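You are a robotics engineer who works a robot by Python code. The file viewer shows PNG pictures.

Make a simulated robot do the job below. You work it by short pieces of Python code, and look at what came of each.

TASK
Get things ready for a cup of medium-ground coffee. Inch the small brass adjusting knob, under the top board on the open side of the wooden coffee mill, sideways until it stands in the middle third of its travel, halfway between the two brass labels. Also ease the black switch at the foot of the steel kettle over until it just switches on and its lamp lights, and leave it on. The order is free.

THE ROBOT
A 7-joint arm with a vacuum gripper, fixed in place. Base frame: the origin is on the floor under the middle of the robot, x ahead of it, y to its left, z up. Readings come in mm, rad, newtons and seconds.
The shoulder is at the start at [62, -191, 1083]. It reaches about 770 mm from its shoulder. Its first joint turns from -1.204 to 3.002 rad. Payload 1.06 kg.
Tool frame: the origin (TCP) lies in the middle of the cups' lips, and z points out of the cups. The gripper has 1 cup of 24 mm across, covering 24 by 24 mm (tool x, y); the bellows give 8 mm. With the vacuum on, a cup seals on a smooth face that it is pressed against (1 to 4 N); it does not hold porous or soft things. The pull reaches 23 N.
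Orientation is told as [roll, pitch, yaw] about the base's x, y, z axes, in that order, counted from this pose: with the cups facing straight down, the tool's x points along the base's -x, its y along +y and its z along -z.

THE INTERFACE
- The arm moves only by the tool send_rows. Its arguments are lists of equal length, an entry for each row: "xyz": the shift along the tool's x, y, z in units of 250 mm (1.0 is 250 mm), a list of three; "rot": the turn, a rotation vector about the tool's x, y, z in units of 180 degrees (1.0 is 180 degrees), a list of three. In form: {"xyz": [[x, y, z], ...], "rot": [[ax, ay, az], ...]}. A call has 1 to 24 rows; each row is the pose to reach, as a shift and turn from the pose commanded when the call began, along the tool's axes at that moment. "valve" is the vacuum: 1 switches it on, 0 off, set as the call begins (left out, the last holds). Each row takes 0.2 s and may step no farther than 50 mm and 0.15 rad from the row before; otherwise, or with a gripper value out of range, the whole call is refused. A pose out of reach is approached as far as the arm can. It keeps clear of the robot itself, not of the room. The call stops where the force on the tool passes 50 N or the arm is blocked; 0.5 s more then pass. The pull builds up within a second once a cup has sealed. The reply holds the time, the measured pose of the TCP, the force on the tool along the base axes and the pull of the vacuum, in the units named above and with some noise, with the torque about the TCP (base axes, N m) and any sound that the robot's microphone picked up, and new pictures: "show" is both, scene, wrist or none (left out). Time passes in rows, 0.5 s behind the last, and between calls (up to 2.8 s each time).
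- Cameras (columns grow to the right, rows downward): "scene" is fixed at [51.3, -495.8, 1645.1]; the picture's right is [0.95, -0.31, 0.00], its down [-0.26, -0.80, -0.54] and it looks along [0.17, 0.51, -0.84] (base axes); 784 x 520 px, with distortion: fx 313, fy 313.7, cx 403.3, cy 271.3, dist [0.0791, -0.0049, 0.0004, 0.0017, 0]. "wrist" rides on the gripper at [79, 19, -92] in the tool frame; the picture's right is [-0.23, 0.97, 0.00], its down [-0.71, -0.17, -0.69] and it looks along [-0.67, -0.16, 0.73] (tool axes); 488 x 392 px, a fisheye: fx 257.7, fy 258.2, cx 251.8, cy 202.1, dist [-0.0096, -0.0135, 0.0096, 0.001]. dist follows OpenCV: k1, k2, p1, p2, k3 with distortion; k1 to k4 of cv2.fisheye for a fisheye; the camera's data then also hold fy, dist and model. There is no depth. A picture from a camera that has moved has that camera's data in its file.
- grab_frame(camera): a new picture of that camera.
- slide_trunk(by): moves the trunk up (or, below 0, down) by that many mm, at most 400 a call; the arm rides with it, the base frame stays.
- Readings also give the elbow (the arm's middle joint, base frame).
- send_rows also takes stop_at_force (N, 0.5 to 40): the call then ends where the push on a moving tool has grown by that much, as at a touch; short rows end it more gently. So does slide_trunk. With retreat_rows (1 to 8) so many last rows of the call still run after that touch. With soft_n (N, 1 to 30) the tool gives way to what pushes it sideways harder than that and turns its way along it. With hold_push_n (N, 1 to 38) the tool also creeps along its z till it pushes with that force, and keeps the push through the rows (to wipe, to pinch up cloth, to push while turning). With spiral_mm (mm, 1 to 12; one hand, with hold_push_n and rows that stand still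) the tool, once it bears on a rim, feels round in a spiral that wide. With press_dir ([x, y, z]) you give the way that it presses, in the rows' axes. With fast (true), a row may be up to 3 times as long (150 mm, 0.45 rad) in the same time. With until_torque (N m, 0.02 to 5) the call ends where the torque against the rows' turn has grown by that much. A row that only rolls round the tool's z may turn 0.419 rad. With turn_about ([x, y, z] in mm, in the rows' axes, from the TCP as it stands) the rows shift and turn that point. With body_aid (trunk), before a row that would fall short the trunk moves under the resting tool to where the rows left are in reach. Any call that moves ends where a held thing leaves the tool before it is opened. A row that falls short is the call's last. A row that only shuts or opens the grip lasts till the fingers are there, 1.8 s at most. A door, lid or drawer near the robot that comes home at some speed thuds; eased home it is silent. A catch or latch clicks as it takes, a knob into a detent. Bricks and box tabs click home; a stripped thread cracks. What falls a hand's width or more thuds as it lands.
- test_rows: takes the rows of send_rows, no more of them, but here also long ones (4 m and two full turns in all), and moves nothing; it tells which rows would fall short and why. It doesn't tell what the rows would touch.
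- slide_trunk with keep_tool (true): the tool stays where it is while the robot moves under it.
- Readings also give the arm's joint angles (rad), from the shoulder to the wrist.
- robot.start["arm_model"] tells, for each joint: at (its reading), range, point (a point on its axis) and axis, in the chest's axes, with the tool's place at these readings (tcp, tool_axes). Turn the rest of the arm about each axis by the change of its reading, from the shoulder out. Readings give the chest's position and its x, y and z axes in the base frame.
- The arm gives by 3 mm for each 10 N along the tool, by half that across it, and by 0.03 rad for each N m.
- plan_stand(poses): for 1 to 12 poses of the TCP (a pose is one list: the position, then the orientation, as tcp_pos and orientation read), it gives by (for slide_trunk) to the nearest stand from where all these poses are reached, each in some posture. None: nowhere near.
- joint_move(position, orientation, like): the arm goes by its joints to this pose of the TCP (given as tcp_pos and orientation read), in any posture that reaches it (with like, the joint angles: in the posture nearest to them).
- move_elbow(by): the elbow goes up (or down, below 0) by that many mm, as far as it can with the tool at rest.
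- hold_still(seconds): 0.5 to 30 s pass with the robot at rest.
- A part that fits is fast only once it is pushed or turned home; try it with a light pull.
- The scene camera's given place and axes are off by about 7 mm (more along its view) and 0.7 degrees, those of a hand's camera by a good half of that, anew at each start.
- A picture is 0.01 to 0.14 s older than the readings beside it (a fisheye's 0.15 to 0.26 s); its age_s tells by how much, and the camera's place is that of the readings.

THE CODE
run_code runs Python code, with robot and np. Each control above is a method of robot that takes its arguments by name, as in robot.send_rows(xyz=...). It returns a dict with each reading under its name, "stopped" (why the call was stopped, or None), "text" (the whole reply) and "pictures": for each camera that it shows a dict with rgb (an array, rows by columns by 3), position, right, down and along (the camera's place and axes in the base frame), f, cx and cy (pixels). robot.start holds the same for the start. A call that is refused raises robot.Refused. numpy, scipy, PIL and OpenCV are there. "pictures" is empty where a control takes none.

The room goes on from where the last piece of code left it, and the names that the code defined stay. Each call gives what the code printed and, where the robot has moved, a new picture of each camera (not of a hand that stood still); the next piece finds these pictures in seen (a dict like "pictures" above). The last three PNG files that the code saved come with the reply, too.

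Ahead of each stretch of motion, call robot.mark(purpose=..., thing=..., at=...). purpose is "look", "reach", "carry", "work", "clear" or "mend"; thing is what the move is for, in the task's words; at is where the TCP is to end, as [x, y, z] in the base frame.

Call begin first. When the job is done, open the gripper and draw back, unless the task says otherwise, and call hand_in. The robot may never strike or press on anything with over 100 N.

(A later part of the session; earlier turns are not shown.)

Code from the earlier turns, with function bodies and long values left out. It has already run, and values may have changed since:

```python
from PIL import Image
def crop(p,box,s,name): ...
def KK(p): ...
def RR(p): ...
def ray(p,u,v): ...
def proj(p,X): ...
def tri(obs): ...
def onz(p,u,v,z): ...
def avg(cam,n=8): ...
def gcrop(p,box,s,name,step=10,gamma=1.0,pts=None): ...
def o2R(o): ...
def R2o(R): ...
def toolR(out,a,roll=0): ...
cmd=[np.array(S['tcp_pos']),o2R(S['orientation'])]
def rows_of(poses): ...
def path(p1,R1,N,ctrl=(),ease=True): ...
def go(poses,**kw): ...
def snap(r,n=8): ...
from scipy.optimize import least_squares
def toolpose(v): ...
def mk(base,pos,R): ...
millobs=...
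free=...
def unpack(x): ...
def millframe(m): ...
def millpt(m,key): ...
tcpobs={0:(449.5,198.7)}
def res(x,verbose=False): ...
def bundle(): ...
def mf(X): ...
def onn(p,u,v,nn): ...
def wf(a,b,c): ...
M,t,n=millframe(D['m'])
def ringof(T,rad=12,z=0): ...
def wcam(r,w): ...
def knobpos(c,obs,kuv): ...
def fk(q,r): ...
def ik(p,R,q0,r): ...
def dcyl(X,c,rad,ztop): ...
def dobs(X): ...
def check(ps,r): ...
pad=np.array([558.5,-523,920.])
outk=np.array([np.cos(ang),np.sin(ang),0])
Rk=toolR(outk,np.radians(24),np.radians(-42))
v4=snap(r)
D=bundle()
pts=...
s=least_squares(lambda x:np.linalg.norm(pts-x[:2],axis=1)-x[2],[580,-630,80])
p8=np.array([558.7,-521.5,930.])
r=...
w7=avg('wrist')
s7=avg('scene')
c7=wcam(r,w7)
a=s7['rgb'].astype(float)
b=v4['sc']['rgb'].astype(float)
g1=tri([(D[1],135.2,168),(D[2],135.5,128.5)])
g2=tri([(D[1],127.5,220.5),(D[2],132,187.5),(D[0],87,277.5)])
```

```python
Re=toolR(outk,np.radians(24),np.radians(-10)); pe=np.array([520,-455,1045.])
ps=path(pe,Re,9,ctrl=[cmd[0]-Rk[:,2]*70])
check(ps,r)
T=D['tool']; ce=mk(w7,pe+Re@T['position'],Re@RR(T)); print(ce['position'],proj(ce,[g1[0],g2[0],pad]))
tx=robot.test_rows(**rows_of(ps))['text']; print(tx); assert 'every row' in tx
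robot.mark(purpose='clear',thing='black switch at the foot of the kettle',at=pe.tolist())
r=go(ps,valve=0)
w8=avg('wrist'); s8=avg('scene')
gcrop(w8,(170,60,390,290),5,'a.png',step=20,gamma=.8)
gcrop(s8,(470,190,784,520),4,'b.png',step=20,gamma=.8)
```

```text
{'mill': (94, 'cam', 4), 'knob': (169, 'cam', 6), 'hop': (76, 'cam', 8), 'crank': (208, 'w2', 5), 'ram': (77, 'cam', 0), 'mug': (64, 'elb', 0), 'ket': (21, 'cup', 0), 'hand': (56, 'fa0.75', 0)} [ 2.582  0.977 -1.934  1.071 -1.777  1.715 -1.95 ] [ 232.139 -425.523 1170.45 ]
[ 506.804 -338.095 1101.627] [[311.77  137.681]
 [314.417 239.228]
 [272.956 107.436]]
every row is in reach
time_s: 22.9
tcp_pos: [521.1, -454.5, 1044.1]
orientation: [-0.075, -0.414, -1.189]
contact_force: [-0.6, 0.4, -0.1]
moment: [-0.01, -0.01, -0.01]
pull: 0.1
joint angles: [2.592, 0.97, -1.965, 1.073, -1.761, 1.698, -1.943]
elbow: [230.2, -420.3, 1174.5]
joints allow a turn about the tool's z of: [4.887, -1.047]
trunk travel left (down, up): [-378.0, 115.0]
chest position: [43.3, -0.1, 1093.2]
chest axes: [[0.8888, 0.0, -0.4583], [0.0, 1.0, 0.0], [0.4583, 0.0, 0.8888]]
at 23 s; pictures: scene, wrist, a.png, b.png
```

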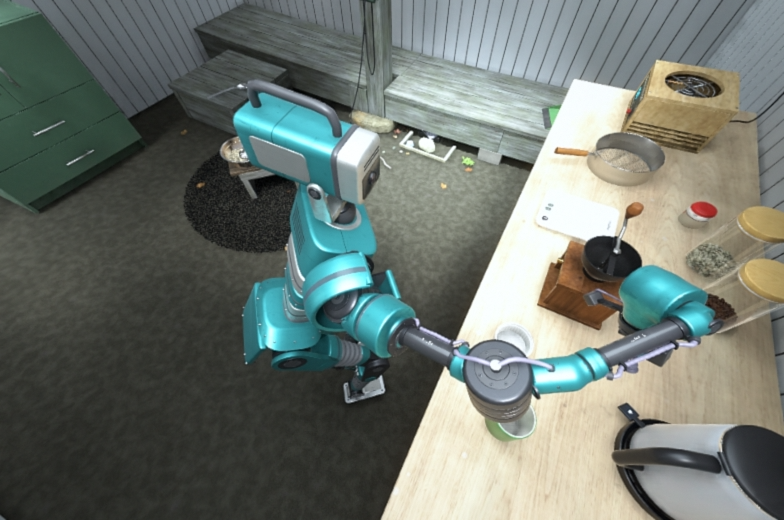

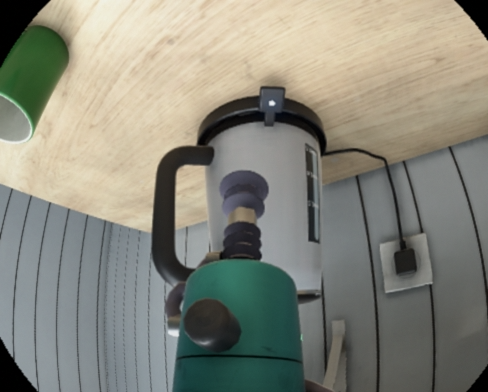

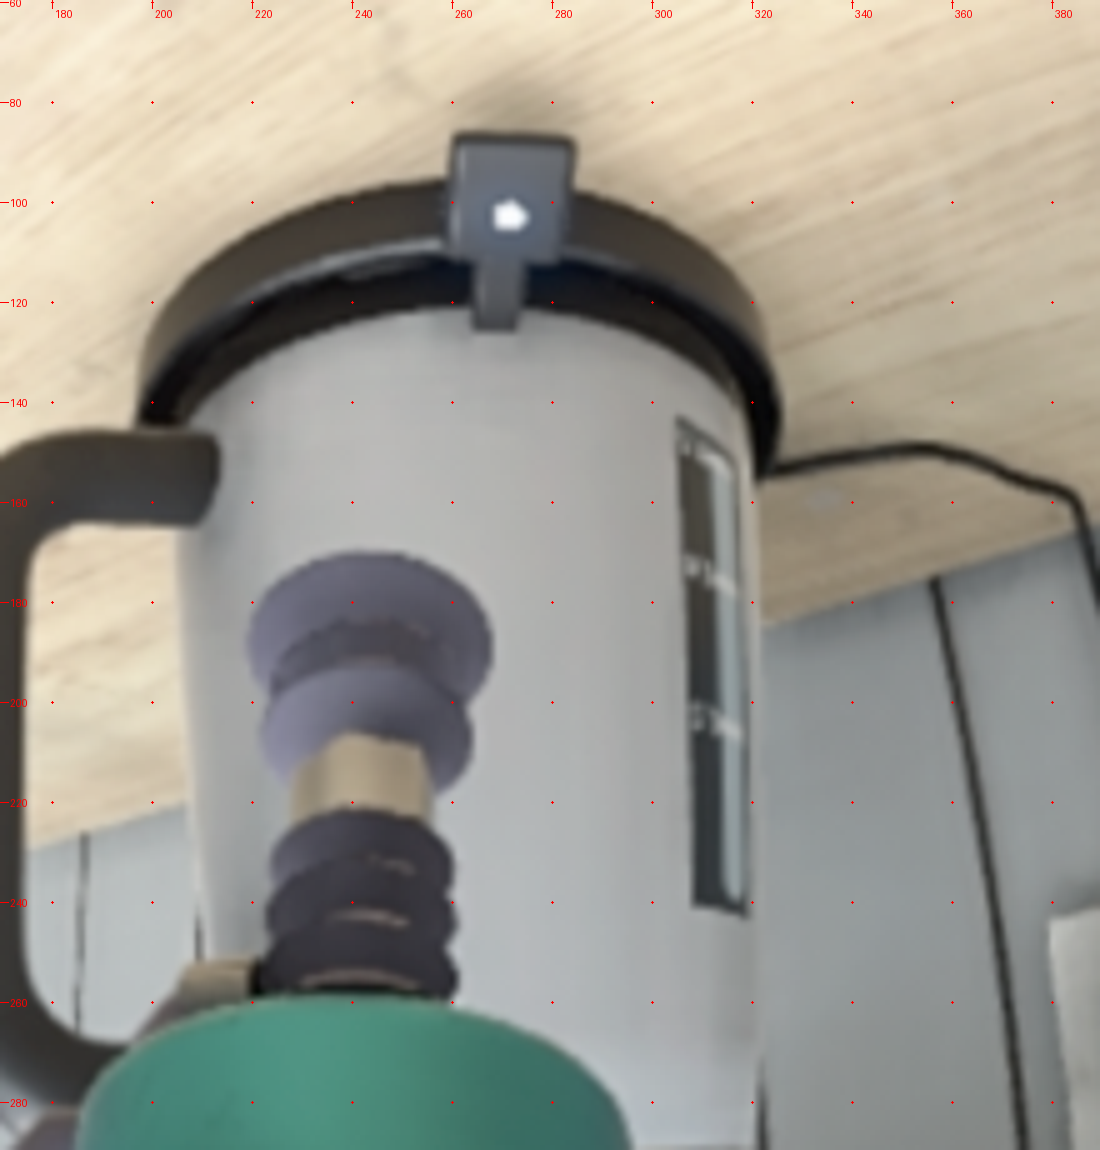

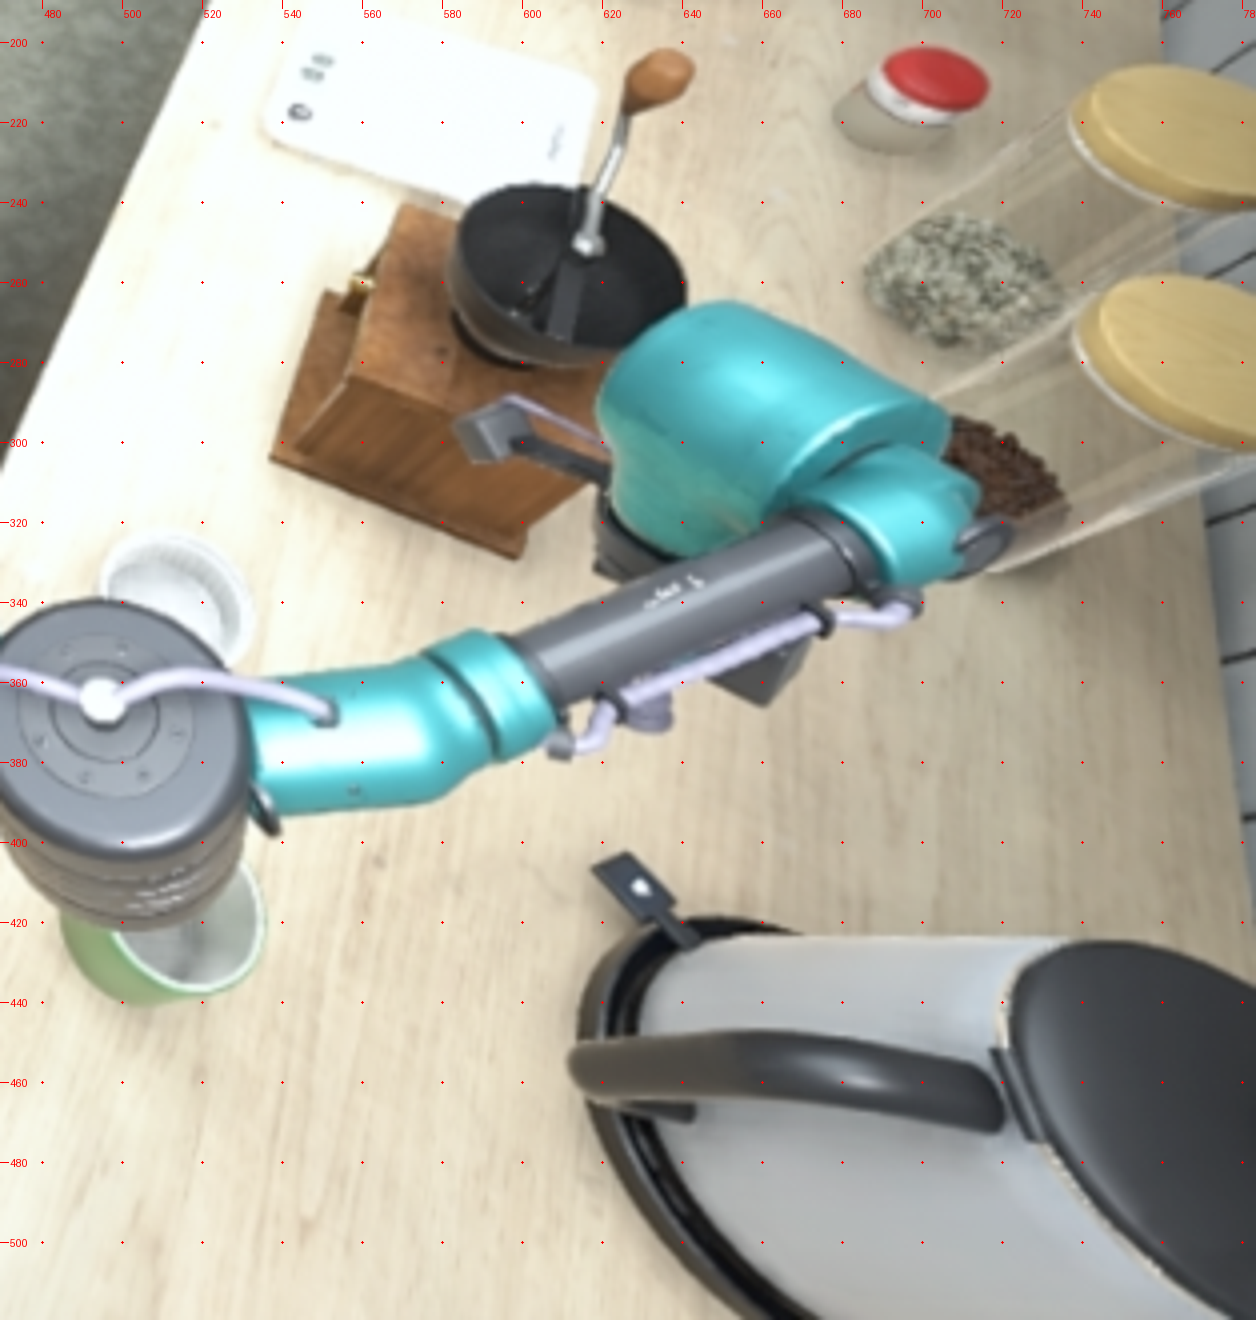

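Request:
hand_in()

```text
Handed in.
```

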